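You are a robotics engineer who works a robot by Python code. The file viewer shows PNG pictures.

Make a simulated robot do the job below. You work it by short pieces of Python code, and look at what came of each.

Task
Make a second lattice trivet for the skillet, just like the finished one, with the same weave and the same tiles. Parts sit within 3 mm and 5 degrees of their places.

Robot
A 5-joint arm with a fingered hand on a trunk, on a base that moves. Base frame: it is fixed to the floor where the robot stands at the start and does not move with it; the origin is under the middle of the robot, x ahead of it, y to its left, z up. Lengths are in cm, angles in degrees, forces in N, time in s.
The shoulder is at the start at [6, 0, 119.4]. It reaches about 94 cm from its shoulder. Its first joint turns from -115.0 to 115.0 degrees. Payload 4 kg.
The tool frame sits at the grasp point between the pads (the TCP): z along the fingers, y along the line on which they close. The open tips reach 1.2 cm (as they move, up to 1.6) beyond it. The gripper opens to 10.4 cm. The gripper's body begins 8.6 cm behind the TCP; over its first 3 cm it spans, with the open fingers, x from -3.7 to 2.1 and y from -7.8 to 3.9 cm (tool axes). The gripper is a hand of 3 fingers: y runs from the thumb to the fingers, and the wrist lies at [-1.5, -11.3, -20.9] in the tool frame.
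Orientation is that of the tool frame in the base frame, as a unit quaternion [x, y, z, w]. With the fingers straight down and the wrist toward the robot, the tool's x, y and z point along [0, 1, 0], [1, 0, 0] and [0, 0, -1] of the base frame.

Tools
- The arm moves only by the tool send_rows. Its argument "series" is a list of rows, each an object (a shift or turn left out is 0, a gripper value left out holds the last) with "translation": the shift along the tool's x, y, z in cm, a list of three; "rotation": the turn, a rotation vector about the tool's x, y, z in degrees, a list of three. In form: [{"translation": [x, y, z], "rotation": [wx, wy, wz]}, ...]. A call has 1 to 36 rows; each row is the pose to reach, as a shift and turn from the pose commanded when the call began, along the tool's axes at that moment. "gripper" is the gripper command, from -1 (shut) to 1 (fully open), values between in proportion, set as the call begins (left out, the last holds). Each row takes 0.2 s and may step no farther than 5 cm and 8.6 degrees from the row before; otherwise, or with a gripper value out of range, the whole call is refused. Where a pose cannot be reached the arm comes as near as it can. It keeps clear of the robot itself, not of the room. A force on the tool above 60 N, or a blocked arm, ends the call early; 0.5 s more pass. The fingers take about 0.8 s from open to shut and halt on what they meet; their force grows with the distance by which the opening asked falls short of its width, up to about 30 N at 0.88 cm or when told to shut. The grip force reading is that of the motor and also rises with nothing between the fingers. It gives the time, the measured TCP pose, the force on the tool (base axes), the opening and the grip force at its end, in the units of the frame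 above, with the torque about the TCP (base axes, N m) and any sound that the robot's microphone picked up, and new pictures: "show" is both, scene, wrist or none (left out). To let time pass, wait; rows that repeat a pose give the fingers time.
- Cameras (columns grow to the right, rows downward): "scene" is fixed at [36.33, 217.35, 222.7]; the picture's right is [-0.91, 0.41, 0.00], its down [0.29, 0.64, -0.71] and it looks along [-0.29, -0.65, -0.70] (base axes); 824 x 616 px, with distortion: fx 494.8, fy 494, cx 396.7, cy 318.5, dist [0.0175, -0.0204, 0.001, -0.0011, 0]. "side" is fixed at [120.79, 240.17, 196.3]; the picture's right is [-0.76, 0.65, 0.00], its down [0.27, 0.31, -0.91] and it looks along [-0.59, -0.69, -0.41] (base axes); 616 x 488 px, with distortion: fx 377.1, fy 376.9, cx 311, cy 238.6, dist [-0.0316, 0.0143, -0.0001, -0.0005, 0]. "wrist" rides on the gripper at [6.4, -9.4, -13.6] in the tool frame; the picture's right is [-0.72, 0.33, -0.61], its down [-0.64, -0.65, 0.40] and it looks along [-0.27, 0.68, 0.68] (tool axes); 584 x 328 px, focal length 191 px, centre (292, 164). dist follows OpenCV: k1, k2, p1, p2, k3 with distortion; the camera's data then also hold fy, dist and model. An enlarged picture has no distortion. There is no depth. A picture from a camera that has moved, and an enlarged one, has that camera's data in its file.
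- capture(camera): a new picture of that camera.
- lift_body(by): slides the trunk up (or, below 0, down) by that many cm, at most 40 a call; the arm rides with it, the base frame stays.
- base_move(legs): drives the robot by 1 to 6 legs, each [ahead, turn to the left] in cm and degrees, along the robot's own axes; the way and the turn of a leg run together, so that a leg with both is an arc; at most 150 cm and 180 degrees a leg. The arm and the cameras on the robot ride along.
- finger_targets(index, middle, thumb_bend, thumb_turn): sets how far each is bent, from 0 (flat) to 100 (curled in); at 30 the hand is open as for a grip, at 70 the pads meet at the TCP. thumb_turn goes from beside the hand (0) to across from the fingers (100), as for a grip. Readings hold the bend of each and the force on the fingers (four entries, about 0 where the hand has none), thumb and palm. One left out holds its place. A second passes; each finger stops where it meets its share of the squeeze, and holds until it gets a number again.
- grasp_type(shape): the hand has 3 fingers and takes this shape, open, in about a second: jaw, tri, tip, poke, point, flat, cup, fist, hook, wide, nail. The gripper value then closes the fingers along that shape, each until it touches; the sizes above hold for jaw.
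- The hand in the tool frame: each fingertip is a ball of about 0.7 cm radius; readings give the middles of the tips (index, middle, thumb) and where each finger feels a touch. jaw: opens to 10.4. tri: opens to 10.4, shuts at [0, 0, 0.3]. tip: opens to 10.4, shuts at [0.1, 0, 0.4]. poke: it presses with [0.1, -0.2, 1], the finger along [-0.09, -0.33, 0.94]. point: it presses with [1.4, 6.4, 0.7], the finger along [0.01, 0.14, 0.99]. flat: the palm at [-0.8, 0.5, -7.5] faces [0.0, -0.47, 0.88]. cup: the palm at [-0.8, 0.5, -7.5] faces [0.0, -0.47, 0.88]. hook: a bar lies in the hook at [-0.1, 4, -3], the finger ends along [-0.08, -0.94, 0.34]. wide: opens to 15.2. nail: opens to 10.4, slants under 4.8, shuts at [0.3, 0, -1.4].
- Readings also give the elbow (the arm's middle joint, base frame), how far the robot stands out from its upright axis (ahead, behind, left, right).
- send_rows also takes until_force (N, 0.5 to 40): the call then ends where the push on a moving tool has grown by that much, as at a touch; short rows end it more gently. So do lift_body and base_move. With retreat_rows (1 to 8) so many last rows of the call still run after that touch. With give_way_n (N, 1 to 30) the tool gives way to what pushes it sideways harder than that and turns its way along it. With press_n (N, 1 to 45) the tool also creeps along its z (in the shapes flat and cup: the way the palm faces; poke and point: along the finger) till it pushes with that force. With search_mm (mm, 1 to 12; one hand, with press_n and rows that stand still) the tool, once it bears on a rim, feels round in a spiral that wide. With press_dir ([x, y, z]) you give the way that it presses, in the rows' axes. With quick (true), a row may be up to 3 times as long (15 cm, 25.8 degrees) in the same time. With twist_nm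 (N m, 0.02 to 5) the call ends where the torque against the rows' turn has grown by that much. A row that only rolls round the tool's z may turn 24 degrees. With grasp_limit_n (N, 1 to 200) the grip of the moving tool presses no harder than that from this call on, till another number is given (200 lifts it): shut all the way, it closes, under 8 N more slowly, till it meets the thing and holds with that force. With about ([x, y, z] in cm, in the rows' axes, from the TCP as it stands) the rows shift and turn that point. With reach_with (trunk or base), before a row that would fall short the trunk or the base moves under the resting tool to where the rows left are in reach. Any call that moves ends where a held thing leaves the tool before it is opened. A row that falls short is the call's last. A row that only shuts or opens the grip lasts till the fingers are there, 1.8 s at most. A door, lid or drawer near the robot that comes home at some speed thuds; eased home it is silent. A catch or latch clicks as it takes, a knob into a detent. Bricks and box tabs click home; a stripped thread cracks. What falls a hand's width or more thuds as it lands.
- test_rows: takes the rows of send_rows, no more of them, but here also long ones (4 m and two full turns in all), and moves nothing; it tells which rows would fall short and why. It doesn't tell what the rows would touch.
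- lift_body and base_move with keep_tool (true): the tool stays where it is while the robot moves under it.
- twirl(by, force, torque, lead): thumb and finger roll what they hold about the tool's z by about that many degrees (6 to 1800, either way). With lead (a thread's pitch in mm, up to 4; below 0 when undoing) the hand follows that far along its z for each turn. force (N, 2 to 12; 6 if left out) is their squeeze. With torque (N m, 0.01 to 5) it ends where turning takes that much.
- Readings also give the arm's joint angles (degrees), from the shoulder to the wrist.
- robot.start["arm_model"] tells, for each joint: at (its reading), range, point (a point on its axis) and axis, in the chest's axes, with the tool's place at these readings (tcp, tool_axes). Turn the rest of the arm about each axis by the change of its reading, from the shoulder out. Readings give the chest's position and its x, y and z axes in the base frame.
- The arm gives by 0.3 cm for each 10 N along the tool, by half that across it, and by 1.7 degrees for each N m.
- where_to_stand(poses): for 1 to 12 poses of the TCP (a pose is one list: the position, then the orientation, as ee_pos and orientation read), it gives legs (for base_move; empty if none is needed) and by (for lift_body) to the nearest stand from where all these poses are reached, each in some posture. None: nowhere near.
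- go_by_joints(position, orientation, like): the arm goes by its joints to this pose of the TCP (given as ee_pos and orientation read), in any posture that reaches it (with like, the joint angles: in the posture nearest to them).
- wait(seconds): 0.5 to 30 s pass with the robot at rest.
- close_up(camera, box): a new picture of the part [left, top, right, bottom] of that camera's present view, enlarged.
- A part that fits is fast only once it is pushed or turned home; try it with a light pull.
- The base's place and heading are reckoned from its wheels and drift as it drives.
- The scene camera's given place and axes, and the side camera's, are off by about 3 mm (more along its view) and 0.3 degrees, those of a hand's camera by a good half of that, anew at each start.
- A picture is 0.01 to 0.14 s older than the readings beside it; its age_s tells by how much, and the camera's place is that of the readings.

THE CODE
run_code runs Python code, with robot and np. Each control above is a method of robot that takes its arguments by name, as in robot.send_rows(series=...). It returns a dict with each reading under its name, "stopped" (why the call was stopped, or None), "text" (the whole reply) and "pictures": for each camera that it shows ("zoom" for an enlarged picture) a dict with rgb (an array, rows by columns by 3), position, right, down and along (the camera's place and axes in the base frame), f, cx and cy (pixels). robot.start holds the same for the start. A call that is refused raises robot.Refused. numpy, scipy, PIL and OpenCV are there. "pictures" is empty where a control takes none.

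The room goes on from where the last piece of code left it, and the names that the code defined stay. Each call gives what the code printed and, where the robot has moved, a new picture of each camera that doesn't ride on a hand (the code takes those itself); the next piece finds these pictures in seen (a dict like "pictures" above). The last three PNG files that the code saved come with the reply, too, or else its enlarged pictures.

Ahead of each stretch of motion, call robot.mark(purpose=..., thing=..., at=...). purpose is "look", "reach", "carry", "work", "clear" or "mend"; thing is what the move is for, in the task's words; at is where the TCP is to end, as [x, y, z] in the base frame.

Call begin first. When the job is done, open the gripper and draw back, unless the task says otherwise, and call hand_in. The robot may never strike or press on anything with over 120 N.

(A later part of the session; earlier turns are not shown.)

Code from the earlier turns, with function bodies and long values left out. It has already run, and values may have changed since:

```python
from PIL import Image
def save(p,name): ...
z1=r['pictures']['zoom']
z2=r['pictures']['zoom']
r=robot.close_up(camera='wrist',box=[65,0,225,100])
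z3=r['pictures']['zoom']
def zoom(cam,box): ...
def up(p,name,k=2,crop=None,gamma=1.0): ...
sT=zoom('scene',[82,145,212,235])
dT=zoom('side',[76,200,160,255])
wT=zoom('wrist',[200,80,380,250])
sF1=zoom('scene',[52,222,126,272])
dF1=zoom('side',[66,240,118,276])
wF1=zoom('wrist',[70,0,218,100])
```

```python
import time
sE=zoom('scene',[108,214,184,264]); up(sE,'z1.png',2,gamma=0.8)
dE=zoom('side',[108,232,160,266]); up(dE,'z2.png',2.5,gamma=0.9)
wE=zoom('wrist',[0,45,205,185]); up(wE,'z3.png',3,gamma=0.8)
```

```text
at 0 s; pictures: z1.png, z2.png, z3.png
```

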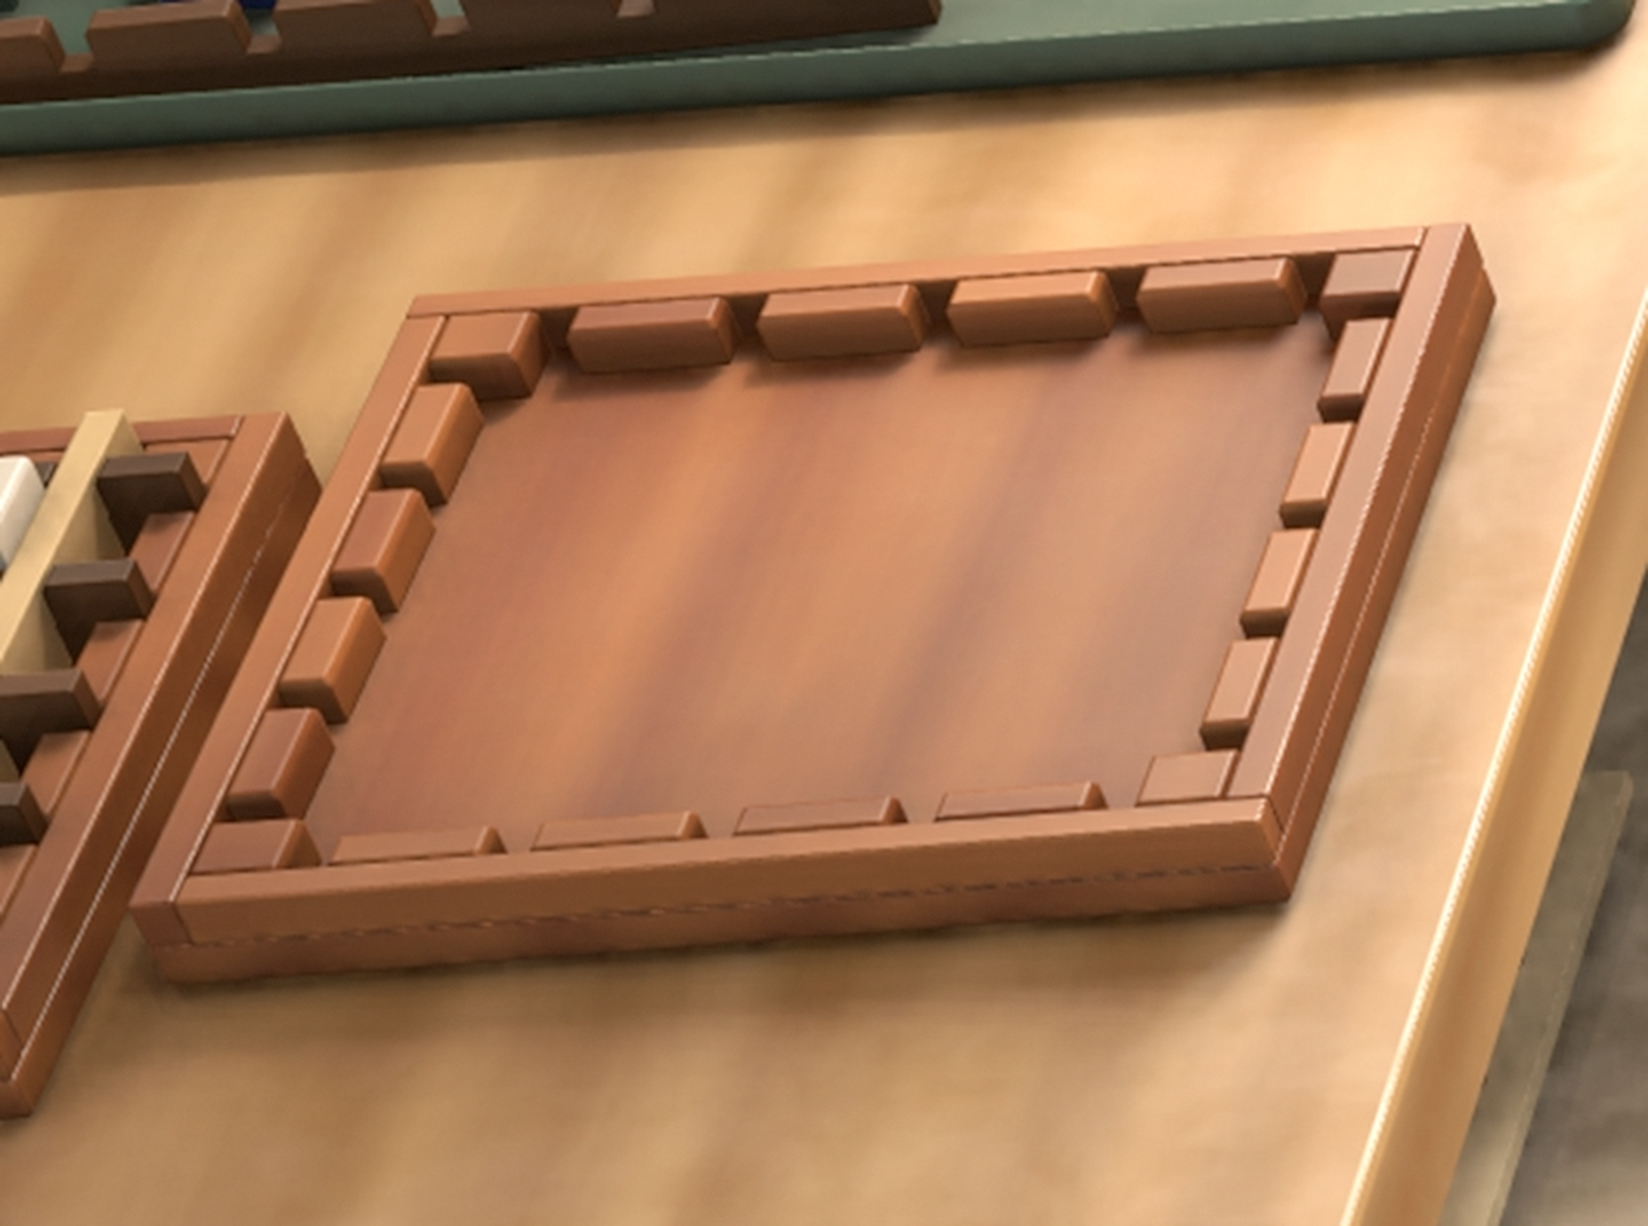

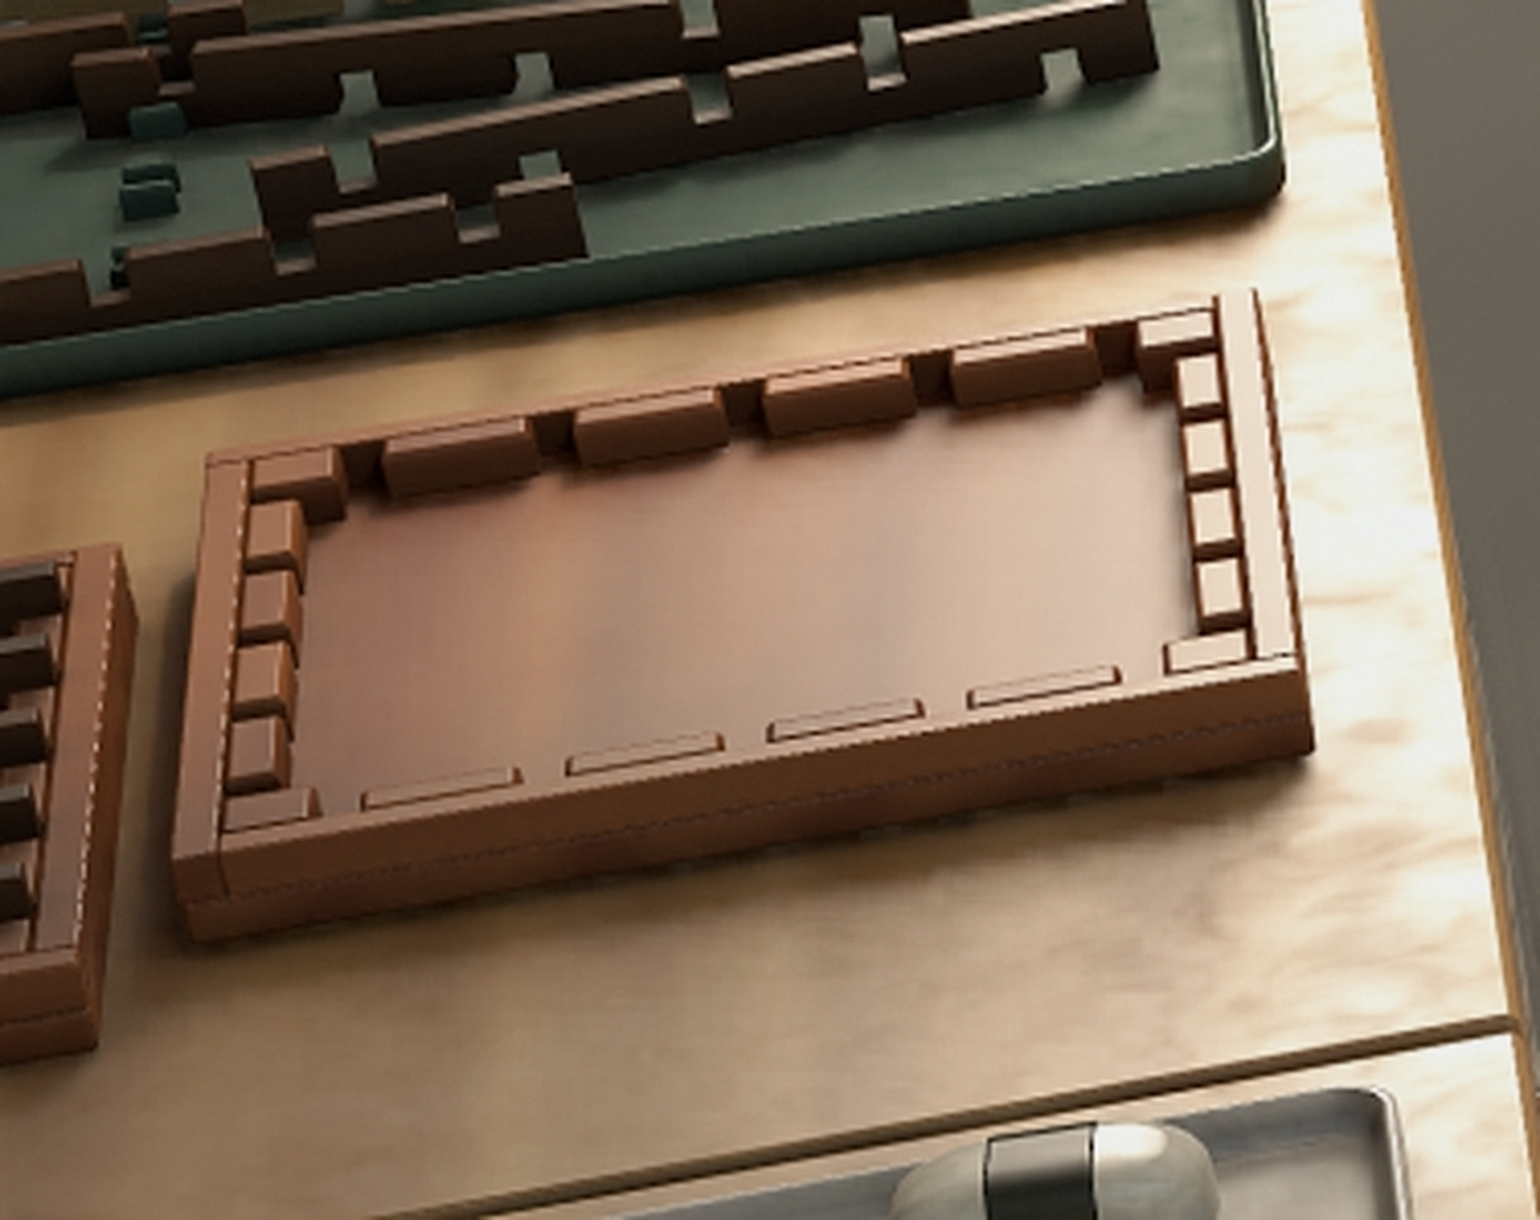

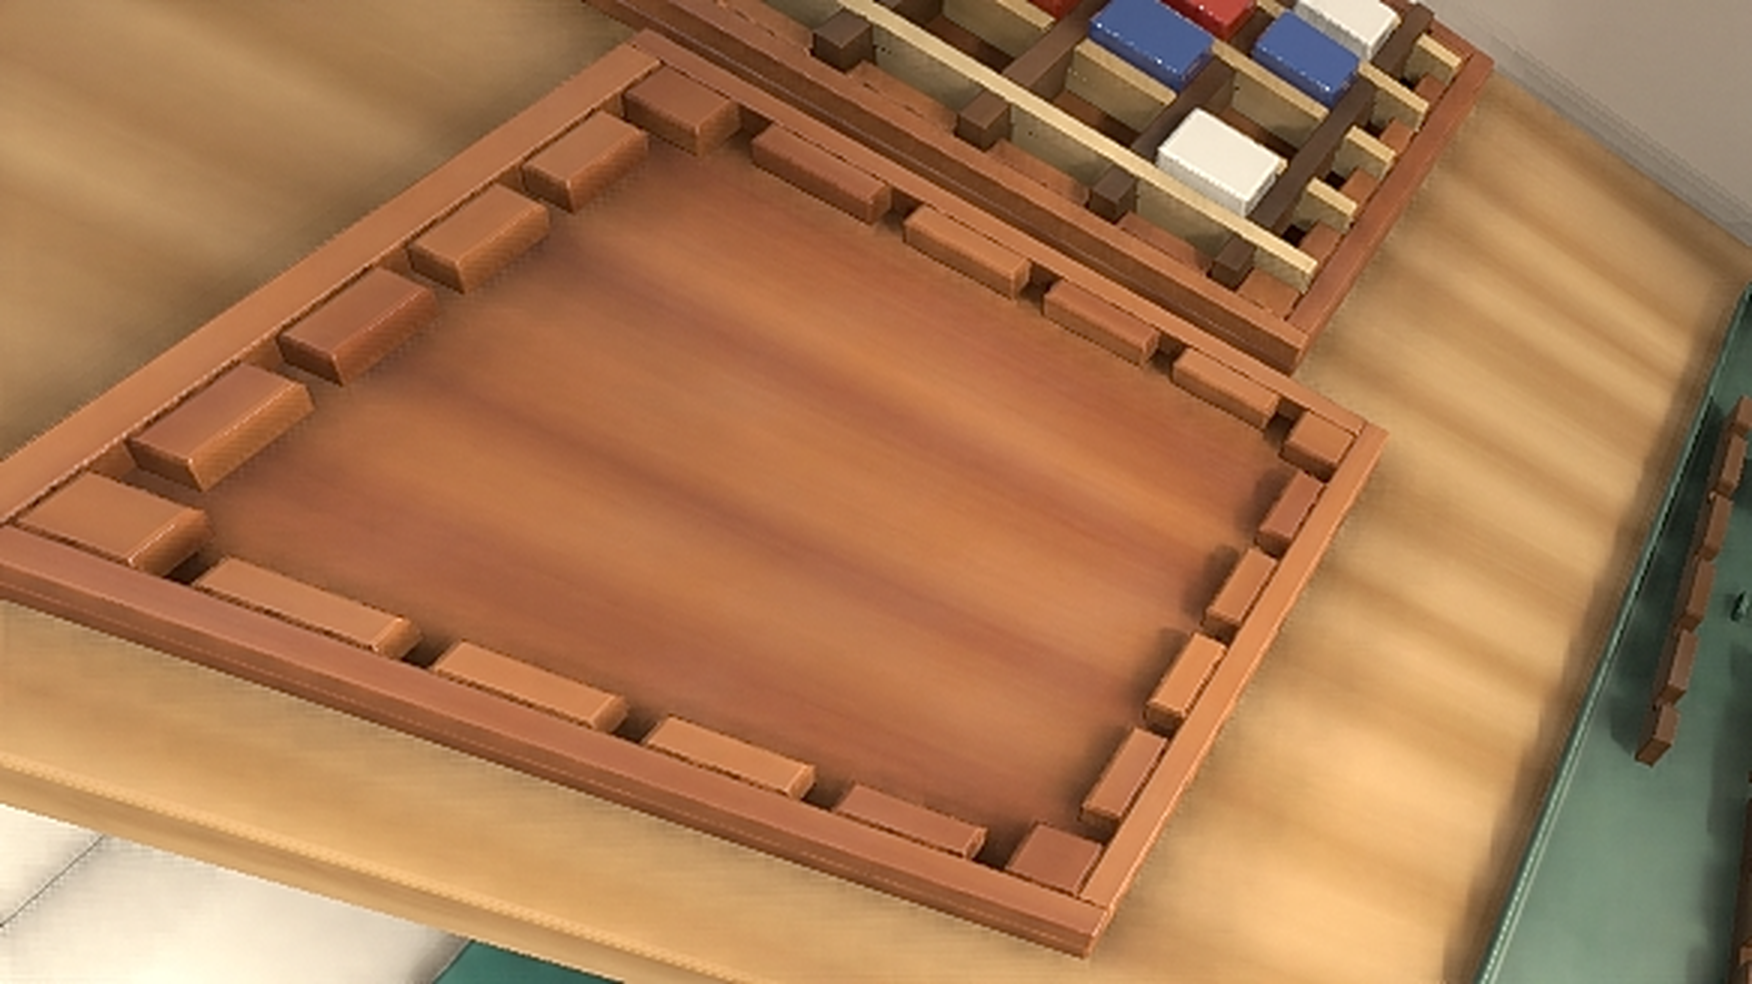

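```python
np.set_printoptions(precision=2,suppress=True,linewidth=160)
from scipy.spatial.transform import Rotation as Rot
from scipy.optimize import least_squares
import cv2
def camR(p):
    M=np.array([p['right'],p['down'],p['along']],float)
    u,s,vt=np.linalg.svd(M); return u@vt
def ray(p,uv,k=1):
    u=(uv[0]+.5)/k-.5; v=(uv[1]+.5)/k-.5
    d=camR(p).T@np.array([(u-p['cx'])/p['f'],(v-p['cy'])/p['f'],1]); return np.array(p['position'],float),d/np.linalg.norm(d)
def tri(*obs):
    A=np.zeros((3,3));b=np.zeros(3);rs=[]
    for p,uv,k in obs:
        o,d=ray(p,uv,k); P=np.eye(3)-np.outer(d,d); A+=P;b+=P@o; rs.append((o,P))
    X=np.linalg.solve(A,b); return X,np.array([np.linalg.norm(P@(X-o)) for o,P in rs])
def onz(p,uv,k,z):
    o,d=ray(p,uv,k); return o+d*(z-o[2])/d[2]
def proj(p,X):
    c=(np.atleast_2d(X)-p['position'])@camR(p).T
    return np.c_[p['f']*c[:,0]/c[:,2]+p['cx'],p['f']*c[:,1]/c[:,2]+p['cy']]
print('frame far -y',tri((sE,(414,296),2),(dE,(207,453),2.5),(wE,(1388,432),3)))
print('frame near -y',tri((sE,(1467,224),2),(dE,(1255,289),2.5),(wE,(1101,932),3)))
print('frame far +y',tri((sE,(131,908),2),(dE,(172,857),2.5),(wE,(645,29),3)))
print('frame near +y',tri((sE,(1258,814),2),(dE,(1298,668),2.5)))
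print('frame near +y bottom',tri((sE,(1288,899),2),(dE,(1314,751),2.5)))
print('frame near -y bottom',tri((sE,(1496,299),2),(wE,(1088,958),3)))
print('model near -y',tri((sF1,(1538,229),2),(dF1,(1362,279),2.5),(wF1,(1283,930),3)))
print('model far -y',tri((sF1,(426,309),2),(dF1,(228,458),2.5),(wF1,(1551,528),3)))
print('model near +y',tri((sF1,(1246,864),2),(dF1,(1322,696),2.5),(wF1,(187,328),3)))
print('model far +y',tri((sF1,(45,965),2),(dF1,(92,910),2.5)))
print('L5 top +y',tri((sF1,(1087,817),2),(dF1,(1165,660),2.5),(wF1,(331,266),3)))
print('L5 top -y',tri((sF1,(1373,226),2),(dF1,(1215,278),2.5),(wF1,(1292,825),3)))
print('counter corner near -y',tri((sT,(1584,157),2),(dT,(1378,247),2.5)))
print('counter corner far -y',tri((sT,(424,224),2),(dT,(138,405),2.5)))
```

```text
frame far -y (array([ 72.71, -18.12,  89.87]), array([1.12, 0.54, 0.63]))
frame near -y (array([ 51.4 , -11.93,  89.72]), array([1.13, 0.44, 0.71]))
frame far +y (array([79.09,  3.18, 89.89]), array([1.08, 0.53, 0.59]))
frame near +y (array([57.29,  6.9 , 88.36]), array([0.54, 0.54]))
frame near +y bottom (array([57.35,  7.16, 86.4 ]), array([0.57, 0.57]))
frame near -y bottom (array([ 51.17, -11.72,  87.69]), array([0.88, 0.88]))
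model near -y (array([ 75.55, -14.99,  89.61]), array([1.08, 0.45, 0.69]))
model far -y (array([ 96.86, -21.21,  89.65]), array([1.08, 0.59, 0.6 ]))
model near +y (array([81.78,  6.38, 89.69]), array([1.08, 0.55, 0.63]))
model far +y (array([103.34,  -2.77,  87.84]), array([0.57, 0.57]))
L5 top +y (array([84.25,  4.73, 90.61]), array([1.09, 0.5 , 0.65]))
L5 top -y (array([ 78.42, -14.78,  90.6 ]), array([1.09, 0.5 , 0.65]))
counter corner near -y (array([ 25.54, -86.59,  85.67]), array([0.7, 0.7]))
counter corner far -y (array([  75.88, -102.85,   85.18]), array([0.73, 0.73]))
at 0 s; pictures: none, as the robot has not moved
```

```python
camid=lambda p: 's' if abs(p['position'][1]-217.35)<.1 else ('d' if abs(p['position'][1]-240.17)<.1 else 'w')
OBS={
'ffm':[(sE,(414,296),2),(dE,(207,453),2.5),(wE,(1388,432),3)],
'fnm':[(sE,(1467,224),2),(dE,(1255,289),2.5),(wE,(1101,932),3)],
'ffp':[(sE,(131,908),2),(dE,(172,857),2.5),(wE,(645,29),3)],
'fnp':[(sE,(1258,814),2),(dE,(1298,668),2.5)],
'fnp_b':[(sE,(1288,899),2),(dE,(1314,751),2.5)],
'fnm_b':[(sE,(1496,299),2),(wE,(1088,958),3)],
'mnm':[(sF1,(1538,229),2),(dF1,(1362,279),2.5),(wF1,(1283,930),3)],
'mfm':[(sF1,(426,309),2),(dF1,(228,458),2.5),(wF1,(1551,528),3)],
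'mnp':[(sF1,(1246,864),2),(dF1,(1322,696),2.5),(wF1,(187,328),3)],
'mfp':[(sF1,(45,965),2),(dF1,(92,910),2.5)],
'L5p':[(sF1,(1087,817),2),(dF1,(1165,660),2.5),(wF1,(331,266),3)],
'L5m':[(sF1,(1373,226),2),(dF1,(1215,278),2.5),(wF1,(1292,825),3)],
'cnm':[(sT,(1584,157),2),(dT,(1378,247),2.5)],
'cfm':[(sT,(424,224),2),(dT,(138,405),2.5)],
'i_near_b':[(sT,(1252,775),2),(dT,(1306,666),2.5),(wT,(607,714),3)],
'h_near_b':[(sT,(1166,731),2),(wT,(699,660),3)],
'j_near_b':[(sT,(878,890),2),(dT,(952,781),2.5),(wT,(543,420),3)],
'e_near_b':[(sT,(1105,632),2),(dT,(1083,590),2.5),(wT,(851,649),3)],
}
names=list(OBS)
def corr(p,c):
    q=dict(p); R=Rot.from_rotvec(np.radians(c[3:6])).as_matrix()
    M=camR(p)@R.T
    q['right'],q['down'],q['along']=M; q['position']=np.array(p['position'])+c[:3]; return q
def resid(x):
    C={'s':x[0:6],'d':x[6:12],'w':x[12:18]}; X=x[18:].reshape(-1,3); r=[]
    for n,Xi in zip(names,X):
        for p,uv,k in OBS[n]:
            q=corr(p,C[camid(p)]); r+=list((proj(q,Xi)[0]-((np.array(uv)+.5)/k-.5))/0.8)
    r+=list(x[0:3]/.35)+list(x[3:6]/.3)+list(x[6:9]/.35)+list(x[9:12]/.3)+list(x[12:15]/.18)+list(x[15:18]/.18)
    P=dict(zip(names,X))
    for n in ('fnm','ffp','fnp','mnm','mfm','mnp','mfp'): r.append((P[n][2]-P['ffm'][2])/.02)
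    for n in ('fnm_b','cnm','cfm'): r.append((P[n][2]-P['fnp_b'][2])/.1)
    return np.array(r)
x0=np.r_[np.zeros(18),np.concatenate([tri(*OBS[n])[0] for n in names])]
sol=least_squares(resid,x0,loss='soft_l1'); x=sol.x
print(x[:18].reshape(3,6)); P=dict(zip(names,x[18:].reshape(-1,3)))
for n in names: print(n,P[n])
print(np.abs(sol.fun).max(), sol.fun.std())
for a,b in (('ffm','fnm'),('ffm','ffp'),('fnm','fnp'),('ffp','fnp'),('mnm','mfm'),('mnm','mnp'),('L5m','L5p'),('cnm','cfm')):
    d=P[b]-P[a]; print(a,b,np.linalg.norm(d),np.degrees(np.arctan2(d[1],d[0])))
CC={'s':x[0:6],'d':x[6:12],'w':x[12:18]}
```

```text
[[ 0.01  0.11  0.06 -0.18 -0.36  0.23]
 [-0.06 -0.06 -0.19 -0.14 -0.28 -0.04]
 [ 0.01 -0.01  0.03 -0.14 -0.16 -0.1 ]]
ffm [ 73.55 -18.56  90.13]
fnm [ 52.15 -12.07  90.13]
ffp [79.94  2.94 90.17]
fnp [58.55  9.02 90.13]
fnp_b [58.61  9.21 88.13]
fnm_b [ 52.13 -12.02  88.16]
mnm [ 76.37 -15.09  90.1 ]
mfm [ 97.78 -21.5   90.13]
mnp [82.56  6.22 90.12]
mfp [104.07  -0.02  90.12]
L5p [85.08  4.56 90.98]
L5m [ 79.26 -15.03  90.99]
cnm [ 27.5  -82.12  88.11]
cfm [ 77.11 -97.66  88.09]
i_near_b [ 48.03 -31.51  88.46]
h_near_b [ 50.81 -36.29  88.6 ]
j_near_b [ 62.51 -28.67  88.53]
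e_near_b [ 52.27 -45.93  88.39]
3.1638576878596325 0.8267741689871095
ffm fnm 22.368859152585745 163.13501490520892
ffm ffp 22.427526619485292 73.46140103429015
fnm fnp 22.04330234593086 73.12147363137905
ffp fnp 22.239241613574247 164.12392721813902
mnm mfm 22.34740313781966 -16.664338740729857
mnm mnp 22.188005260213075 73.80183157825753
L5m L5p 20.432596224805117 73.46703974123074
cnm cfm 51.9914062155041 -17.38336622935773
at 0 s; pictures: none, as the robot has not moved
```

```python
from PIL import ImageDraw
def Rz(a):
    a=np.radians(a); return np.array([[np.cos(a),-np.sin(a),0],[np.sin(a),np.cos(a),0],[0,0,1]])
W0=np.array([66.05,-4.7,88.1]); WY=-16.6
def W2B(X): return np.asarray(X)@Rz(WY).T+W0
def B2W(X): return (np.asarray(X)-W0)@Rz(WY)
def toW(p,c=None):
    q=corr(p,CC[camid(p)] if c is None else c); q=dict(q)
    q['position']=B2W(q['position'])
    for k in ('right','down','along'): q[k]=q[k]@Rz(WY)
    return q
def rect(q,z,xr,yr,s=40,name=None,gamma=.8,grid=1):
    # top view: columns = -Y (right), rows = -X (down)
    ys=np.arange(yr[1],yr[0],-1/s); xs=np.arange(xr[1],xr[0],-1/s)
    Y,X=np.meshgrid(ys,xs); uv=proj(q,np.c_[X.ravel(),Y.ravel(),np.full(X.size,z)]).reshape(X.shape+(2,)).astype(np.float32)
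    im=cv2.remap(q['rgb'],uv[...,0],uv[...,1],cv2.INTER_CUBIC)
    im=Image.fromarray((255*(im/255.)**gamma).astype(np.uint8)); d=ImageDraw.Draw(im)
    if grid:
        for gx in np.arange(np.ceil(xr[0]/grid)*grid,xr[1],grid):
            for gy in np.arange(np.ceil(yr[0]/grid)*grid,yr[1],grid):
                u=(yr[1]-gy)*s; v=(xr[1]-gx)*s; d.point([(u,v),(u+1,v),(u-1,v),(u,v+1),(u,v-1)],fill=(0,255,255))
            d.text((2,(xr[1]-gx)*s-5),'%g'%gx,fill=(255,255,0))
        for gy in np.arange(np.ceil(yr[0]/grid)*grid,yr[1],grid): d.text(((yr[1]-gy)*s-5,2),'%g'%gy,fill=(255,255,0))
    if name: im.save(name)
    return im
for n in names: print(n,B2W(P[n]))
rect(toW(sF1),2.95,(11,36),(-7,19),50,'z1.png',.65)
rect(toW(wE),2.0,(-13,13),(-13,13),50,'z2.png')
rect(toW(sT),2.35,(-16,36),(-82,-16),24,'z3.png',grid=2)
```

```text
ffm [ 11.15 -11.14   2.03]
fnm [-11.22 -11.04   2.03]
ffp [11.13 11.29  2.07]
fnp [-11.11  11.     2.03]
fnp_b [-11.11  11.2    0.03]
fnm_b [-11.25 -10.99   0.06]
mnm [12.86 -7.01  2.  ]
mfm [35.21 -7.03  2.03]
mnp [12.7  15.18  2.02]
mfp [35.1  15.35  2.02]
L5p [15.59 14.31  2.88]
L5m [15.61 -6.12  2.89]
cnm [-14.83 -85.21   0.01]
cfm [ 37.16 -85.92  -0.01]
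i_near_b [ -9.61 -30.84   0.36]
h_near_b [ -5.58 -34.63   0.5 ]
j_near_b [  3.46 -23.99   0.43]
e_near_b [ -1.43 -43.44   0.29]
at 0 s; pictures: z1.png, z2.png, z3.png
```

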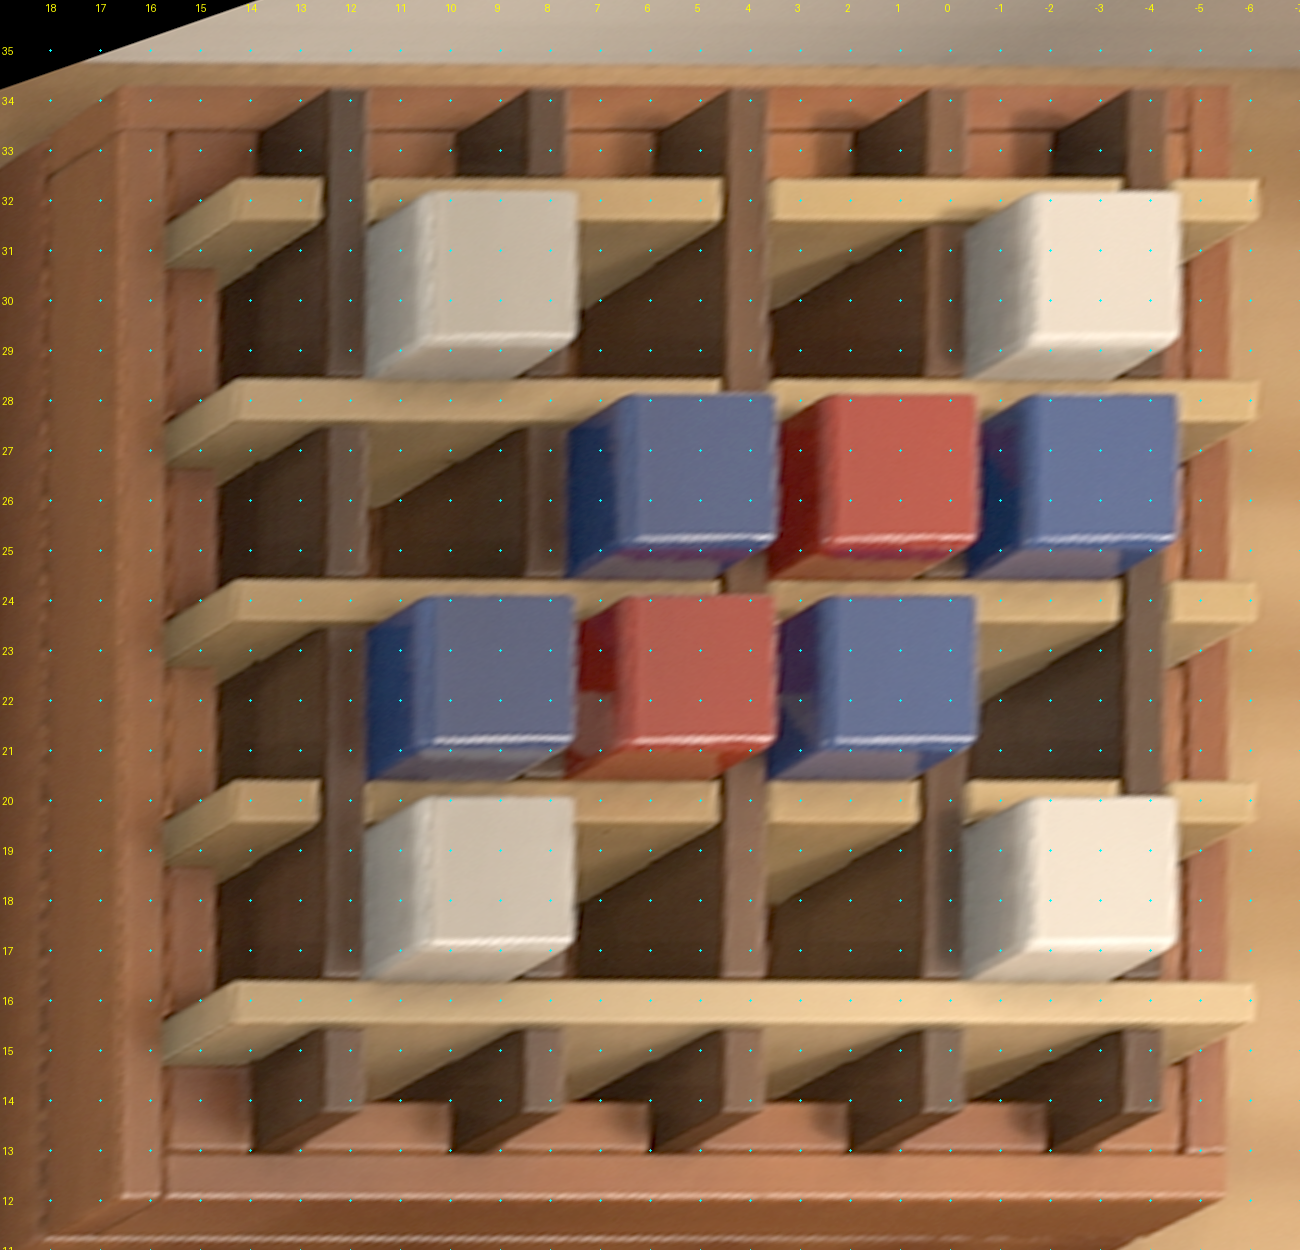

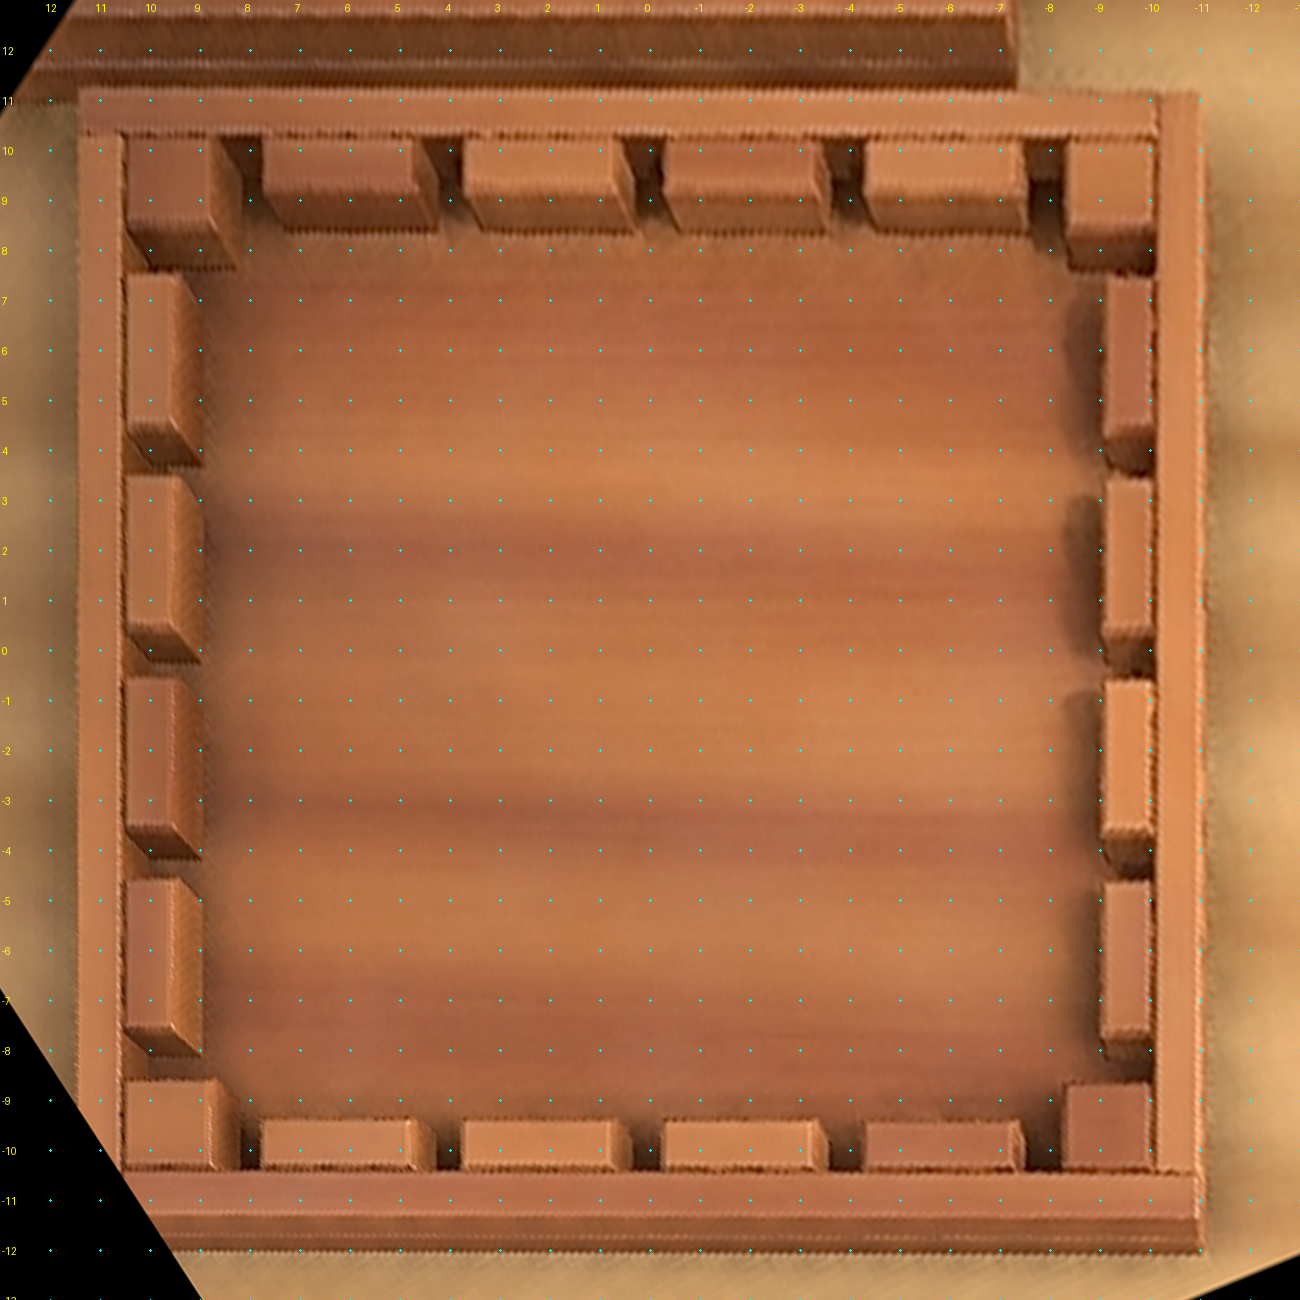

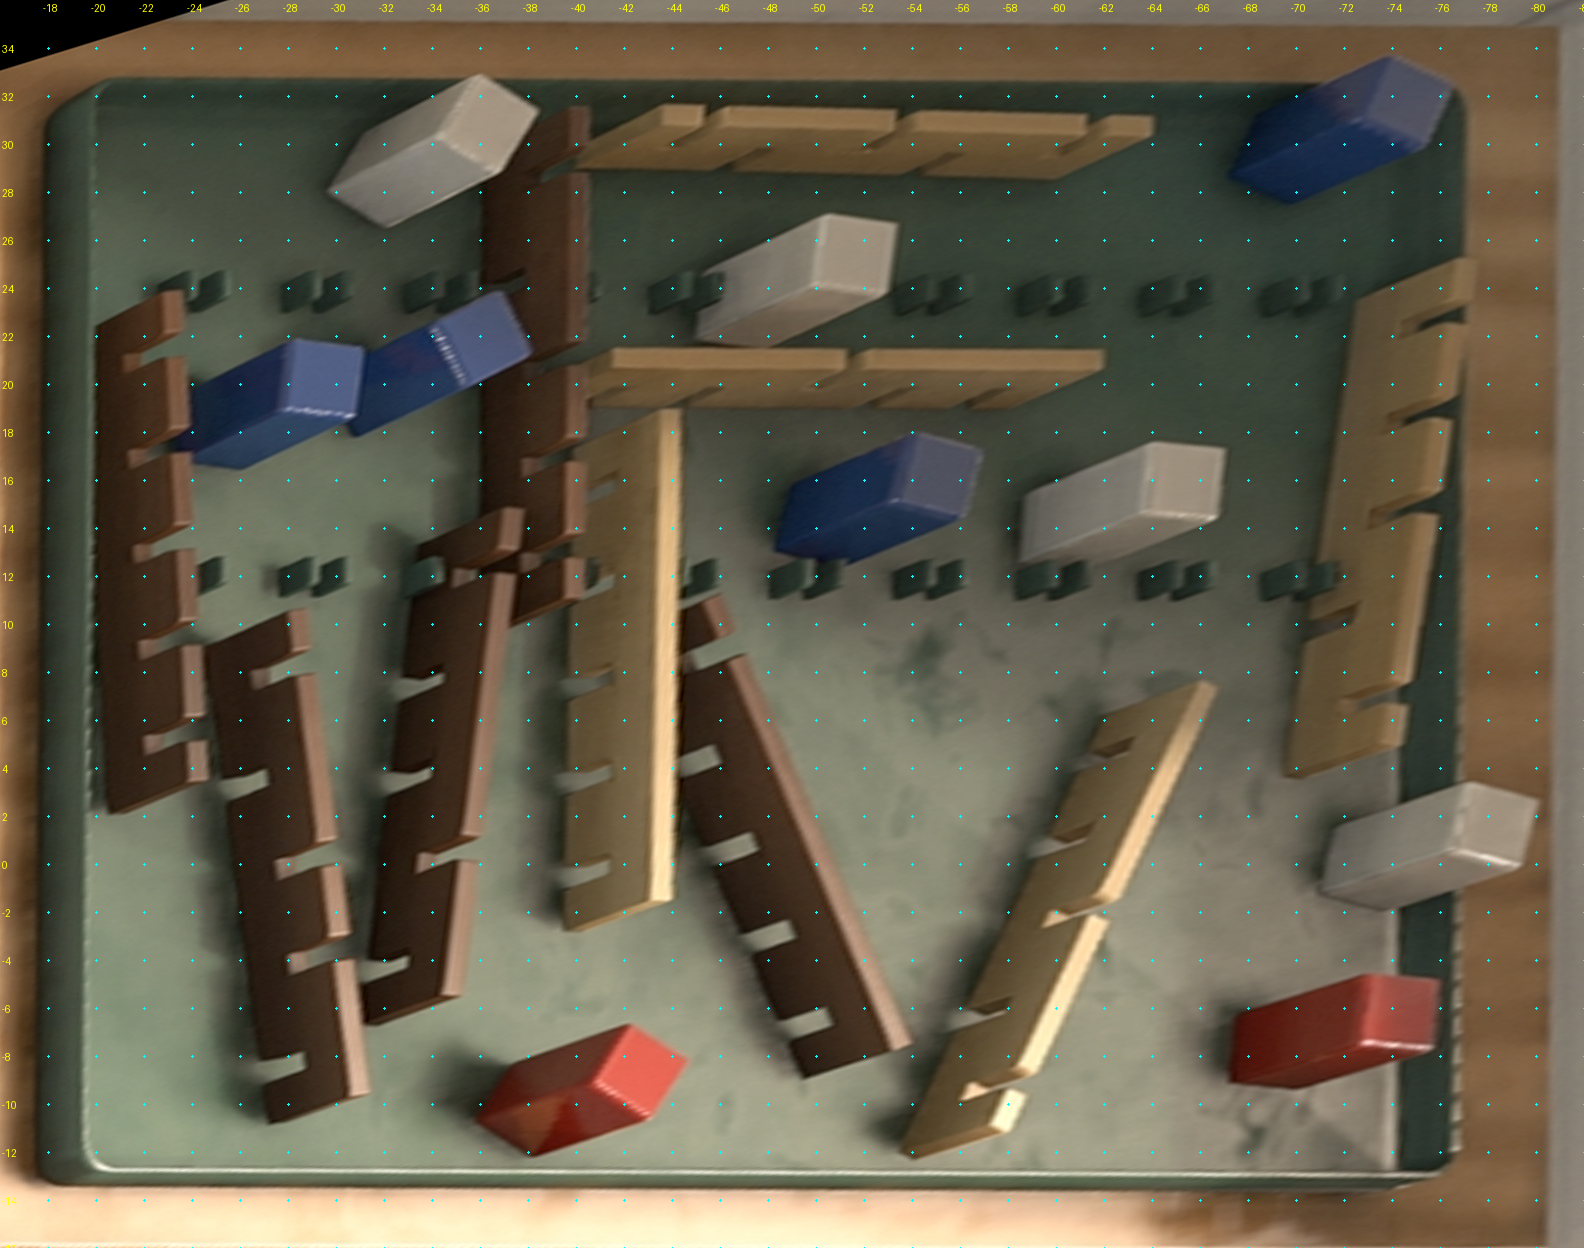

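```python
sH=zoom('scene',[150,85,230,165]); up(sH,'z1.png',1.6,gamma=0.7)
dH=zoom('side',[135,145,195,200]); up(dH,'z2.png',2.2,gamma=0.7)
sB=zoom('scene',[200,150,480,380]); up(sB,'z3.png',1.6,gamma=0.8)
```

```text
at 0 s; pictures: z1.png, z2.png, z3.png
```

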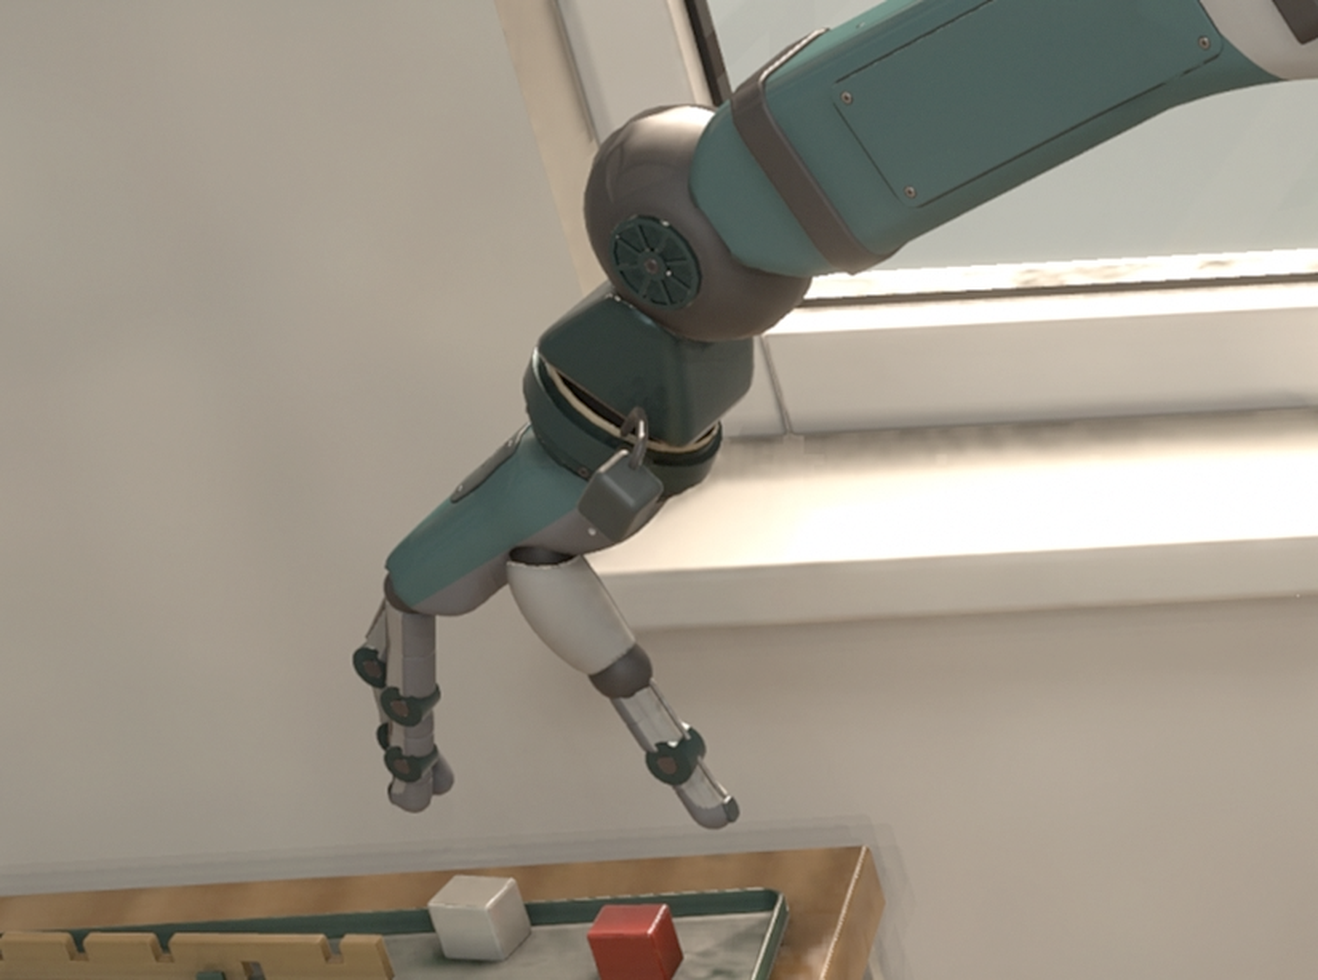

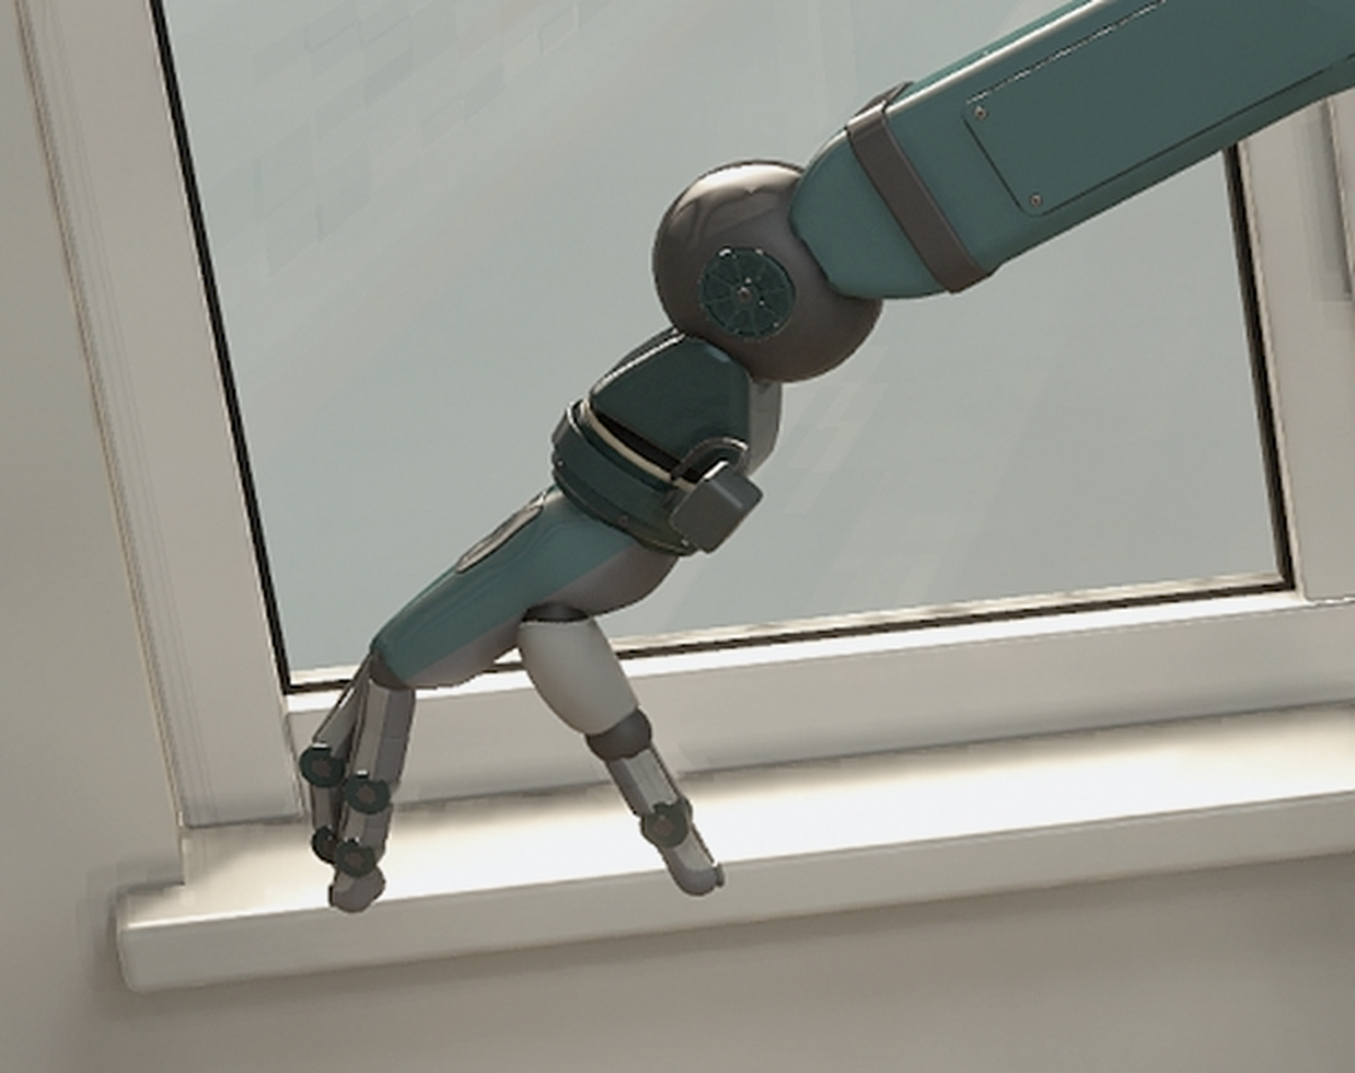

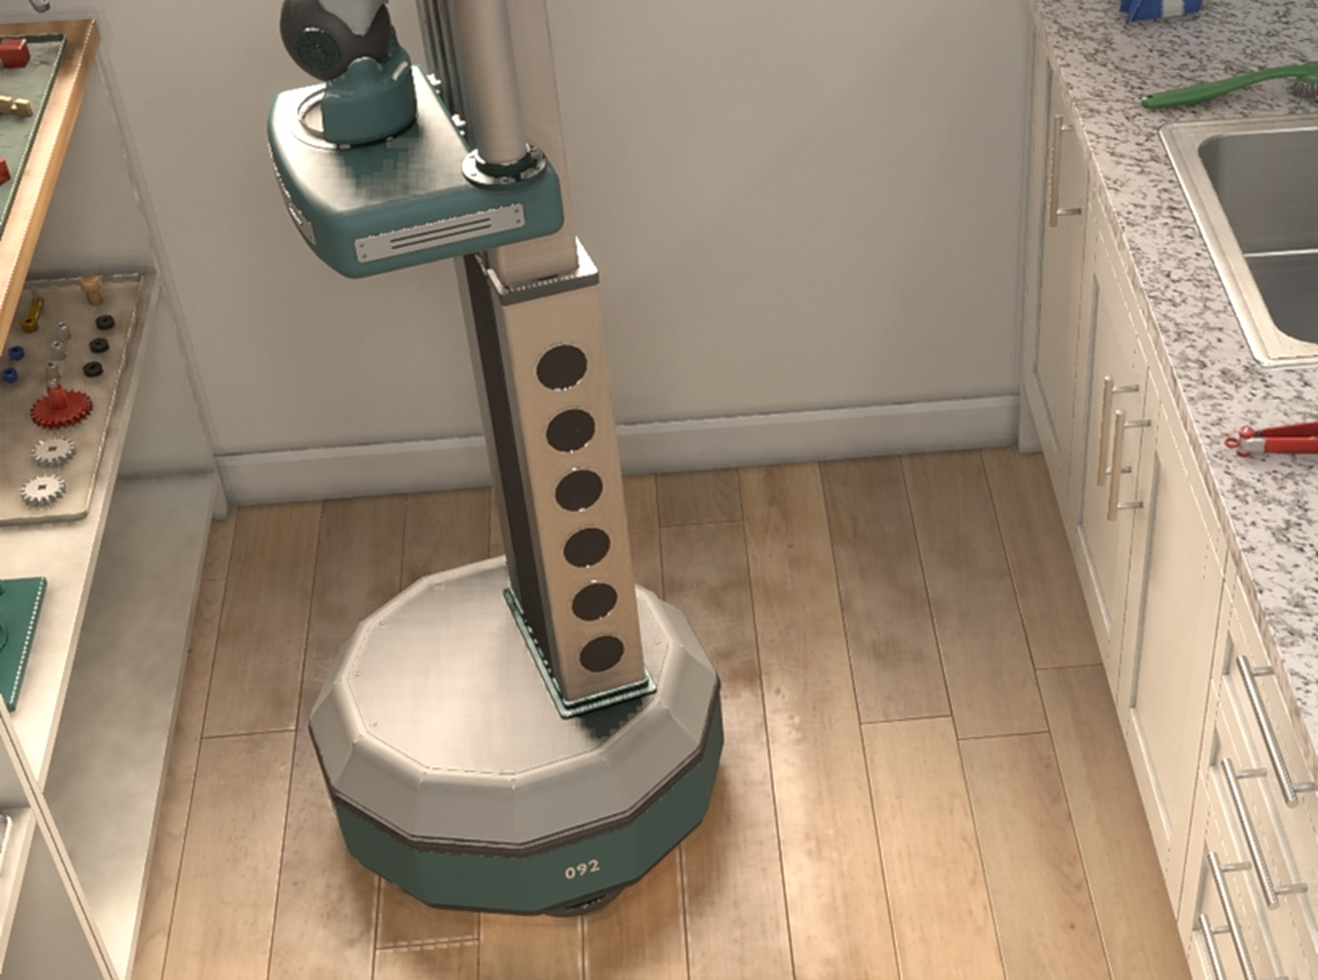

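```python
st=robot.start
def pose(r): return np.array(r['ee_pos'],float),Rot.from_quat(r['orientation']).as_matrix()
p0,R0=pose(st)
def ontool(p,uv,k,xt):
    q=corr(p,CC[camid(p)]); o,d=ray(q,uv,k); o=R0.T@(o-p0); d=R0.T@d
    return o+d*(xt-o[0])/d[0]
for n,uv,xt in (('iMCP',(390,665),.6),('iPIP',(365,793),1.5),('iDIP',(352,858),1.4),('itip',(352,888),.6),('mPIP',(320,765),-.2),('mDIP',(328,842),-.3),('tCMC',(550,610),0),('tMCP',(620,738),0),('tIP',(665,825),1),('ttip',(697,870),0)):
    print(n,ontool(dH,uv,2.2,xt))
for n,uv,xt in (('iMCP',(405,590),.6),('iPIP',(403,708),1.5),('iDIP',(406,766),1.4),('itip',(409,790),.6),('mPIP',(368,665),-.2),('tCMC',(540,550),0),('tMCP',(622,672),0),('tIP',(668,762),1),('ttip',(712,808),0)):
    print(n,ontool(sH,uv,1.6,xt))
q=toW(sB)
for n,uv,z in (('wall-floor L',(225,505),0),('wall-floor R',(1018,448),0),('kitchen',(1185,940),0),('shelf foot',(218,518),0),('shelf foot2',(150,880),0)):
    print(n,onz(q,uv,1.6,z-88.1))
print(B2W([0,0,0]))
print(st['text'])
```

```text
iMCP [ 0.6   3.57 -7.83]
iPIP [ 1.5   4.94 -3.5 ]
iDIP [ 1.4   5.82 -1.13]
itip [0.6  6.28 0.19]
mPIP [-0.2   6.83 -4.11]
mDIP [-0.3   7.09 -1.27]
tCMC [ 0.   -1.99 -9.46]
tMCP [ 0.   -3.62 -4.77]
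tIP [ 1.   -4.93 -1.82]
ttip [ 0.   -5.49  0.16]
iMCP [ 0.6   3.74 -7.54]
iPIP [ 1.5   4.79 -3.4 ]
iDIP [ 1.4   5.55 -1.06]
itip [0.6  6.34 0.31]
mPIP [-0.2   6.87 -4.13]
tCMC [ 0.   -1.81 -9.16]
tMCP [ 0.   -3.58 -4.73]
tIP [ 1.   -5.   -1.86]
ttip [ 0.   -5.56  0.35]
wall-floor L [-12.46 -88.32 -88.1 ]
wall-floor R [-147.96  -85.87  -88.1 ]
kitchen [-152.21   26.16  -88.1 ]
shelf foot [-11.65 -84.91 -88.1 ]
shelf foot2 [-10.52  -3.66 -88.1 ]
[-64.64 -14.37 -88.1 ]
t: 0.0
ee_pos: [38.87, -20.07, 120.32]
orientation: [0.884, 0.468, 0.002, -0.001]
ft_force: [0.4, -0.2, 0.6]
ft_torque: [0.03, -0.04, -0.03]
grip_width: 10.37
grasp_force: 0.1
shape: jaw
bend: [30.0, 30.0, 30.0, 97.0]
finger forces: [0.0, 0.0, 0.0, 0.0, 0.0, 0.1]
fingertips: [[0.63, 5.8, 0.25], [-1.1, 5.9, 0.41], [-0.05, -5.88, 0.21]]
joint angles: [33.7, -17.4, 0.0, 132.5, 0.0, 27.8, 0.5]
elbow: [0.47, 3.78, 153.15]
trunk travel left (down, up): [-70.7, 28.3]
robot x, y, heading: [-0.06, 0.0, 0.1]
stands out: [45.1, 28.6, 32.6, 32.6]
chest position: [-0.1, 0.06, 119.35]
chest axes: [[1.0, 0.0, 0.0], [0.0, 1.0, -0.0001], [0.0, 0.0001, 1.0]]
at 0 s; pictures: none, as the robot has not moved
```

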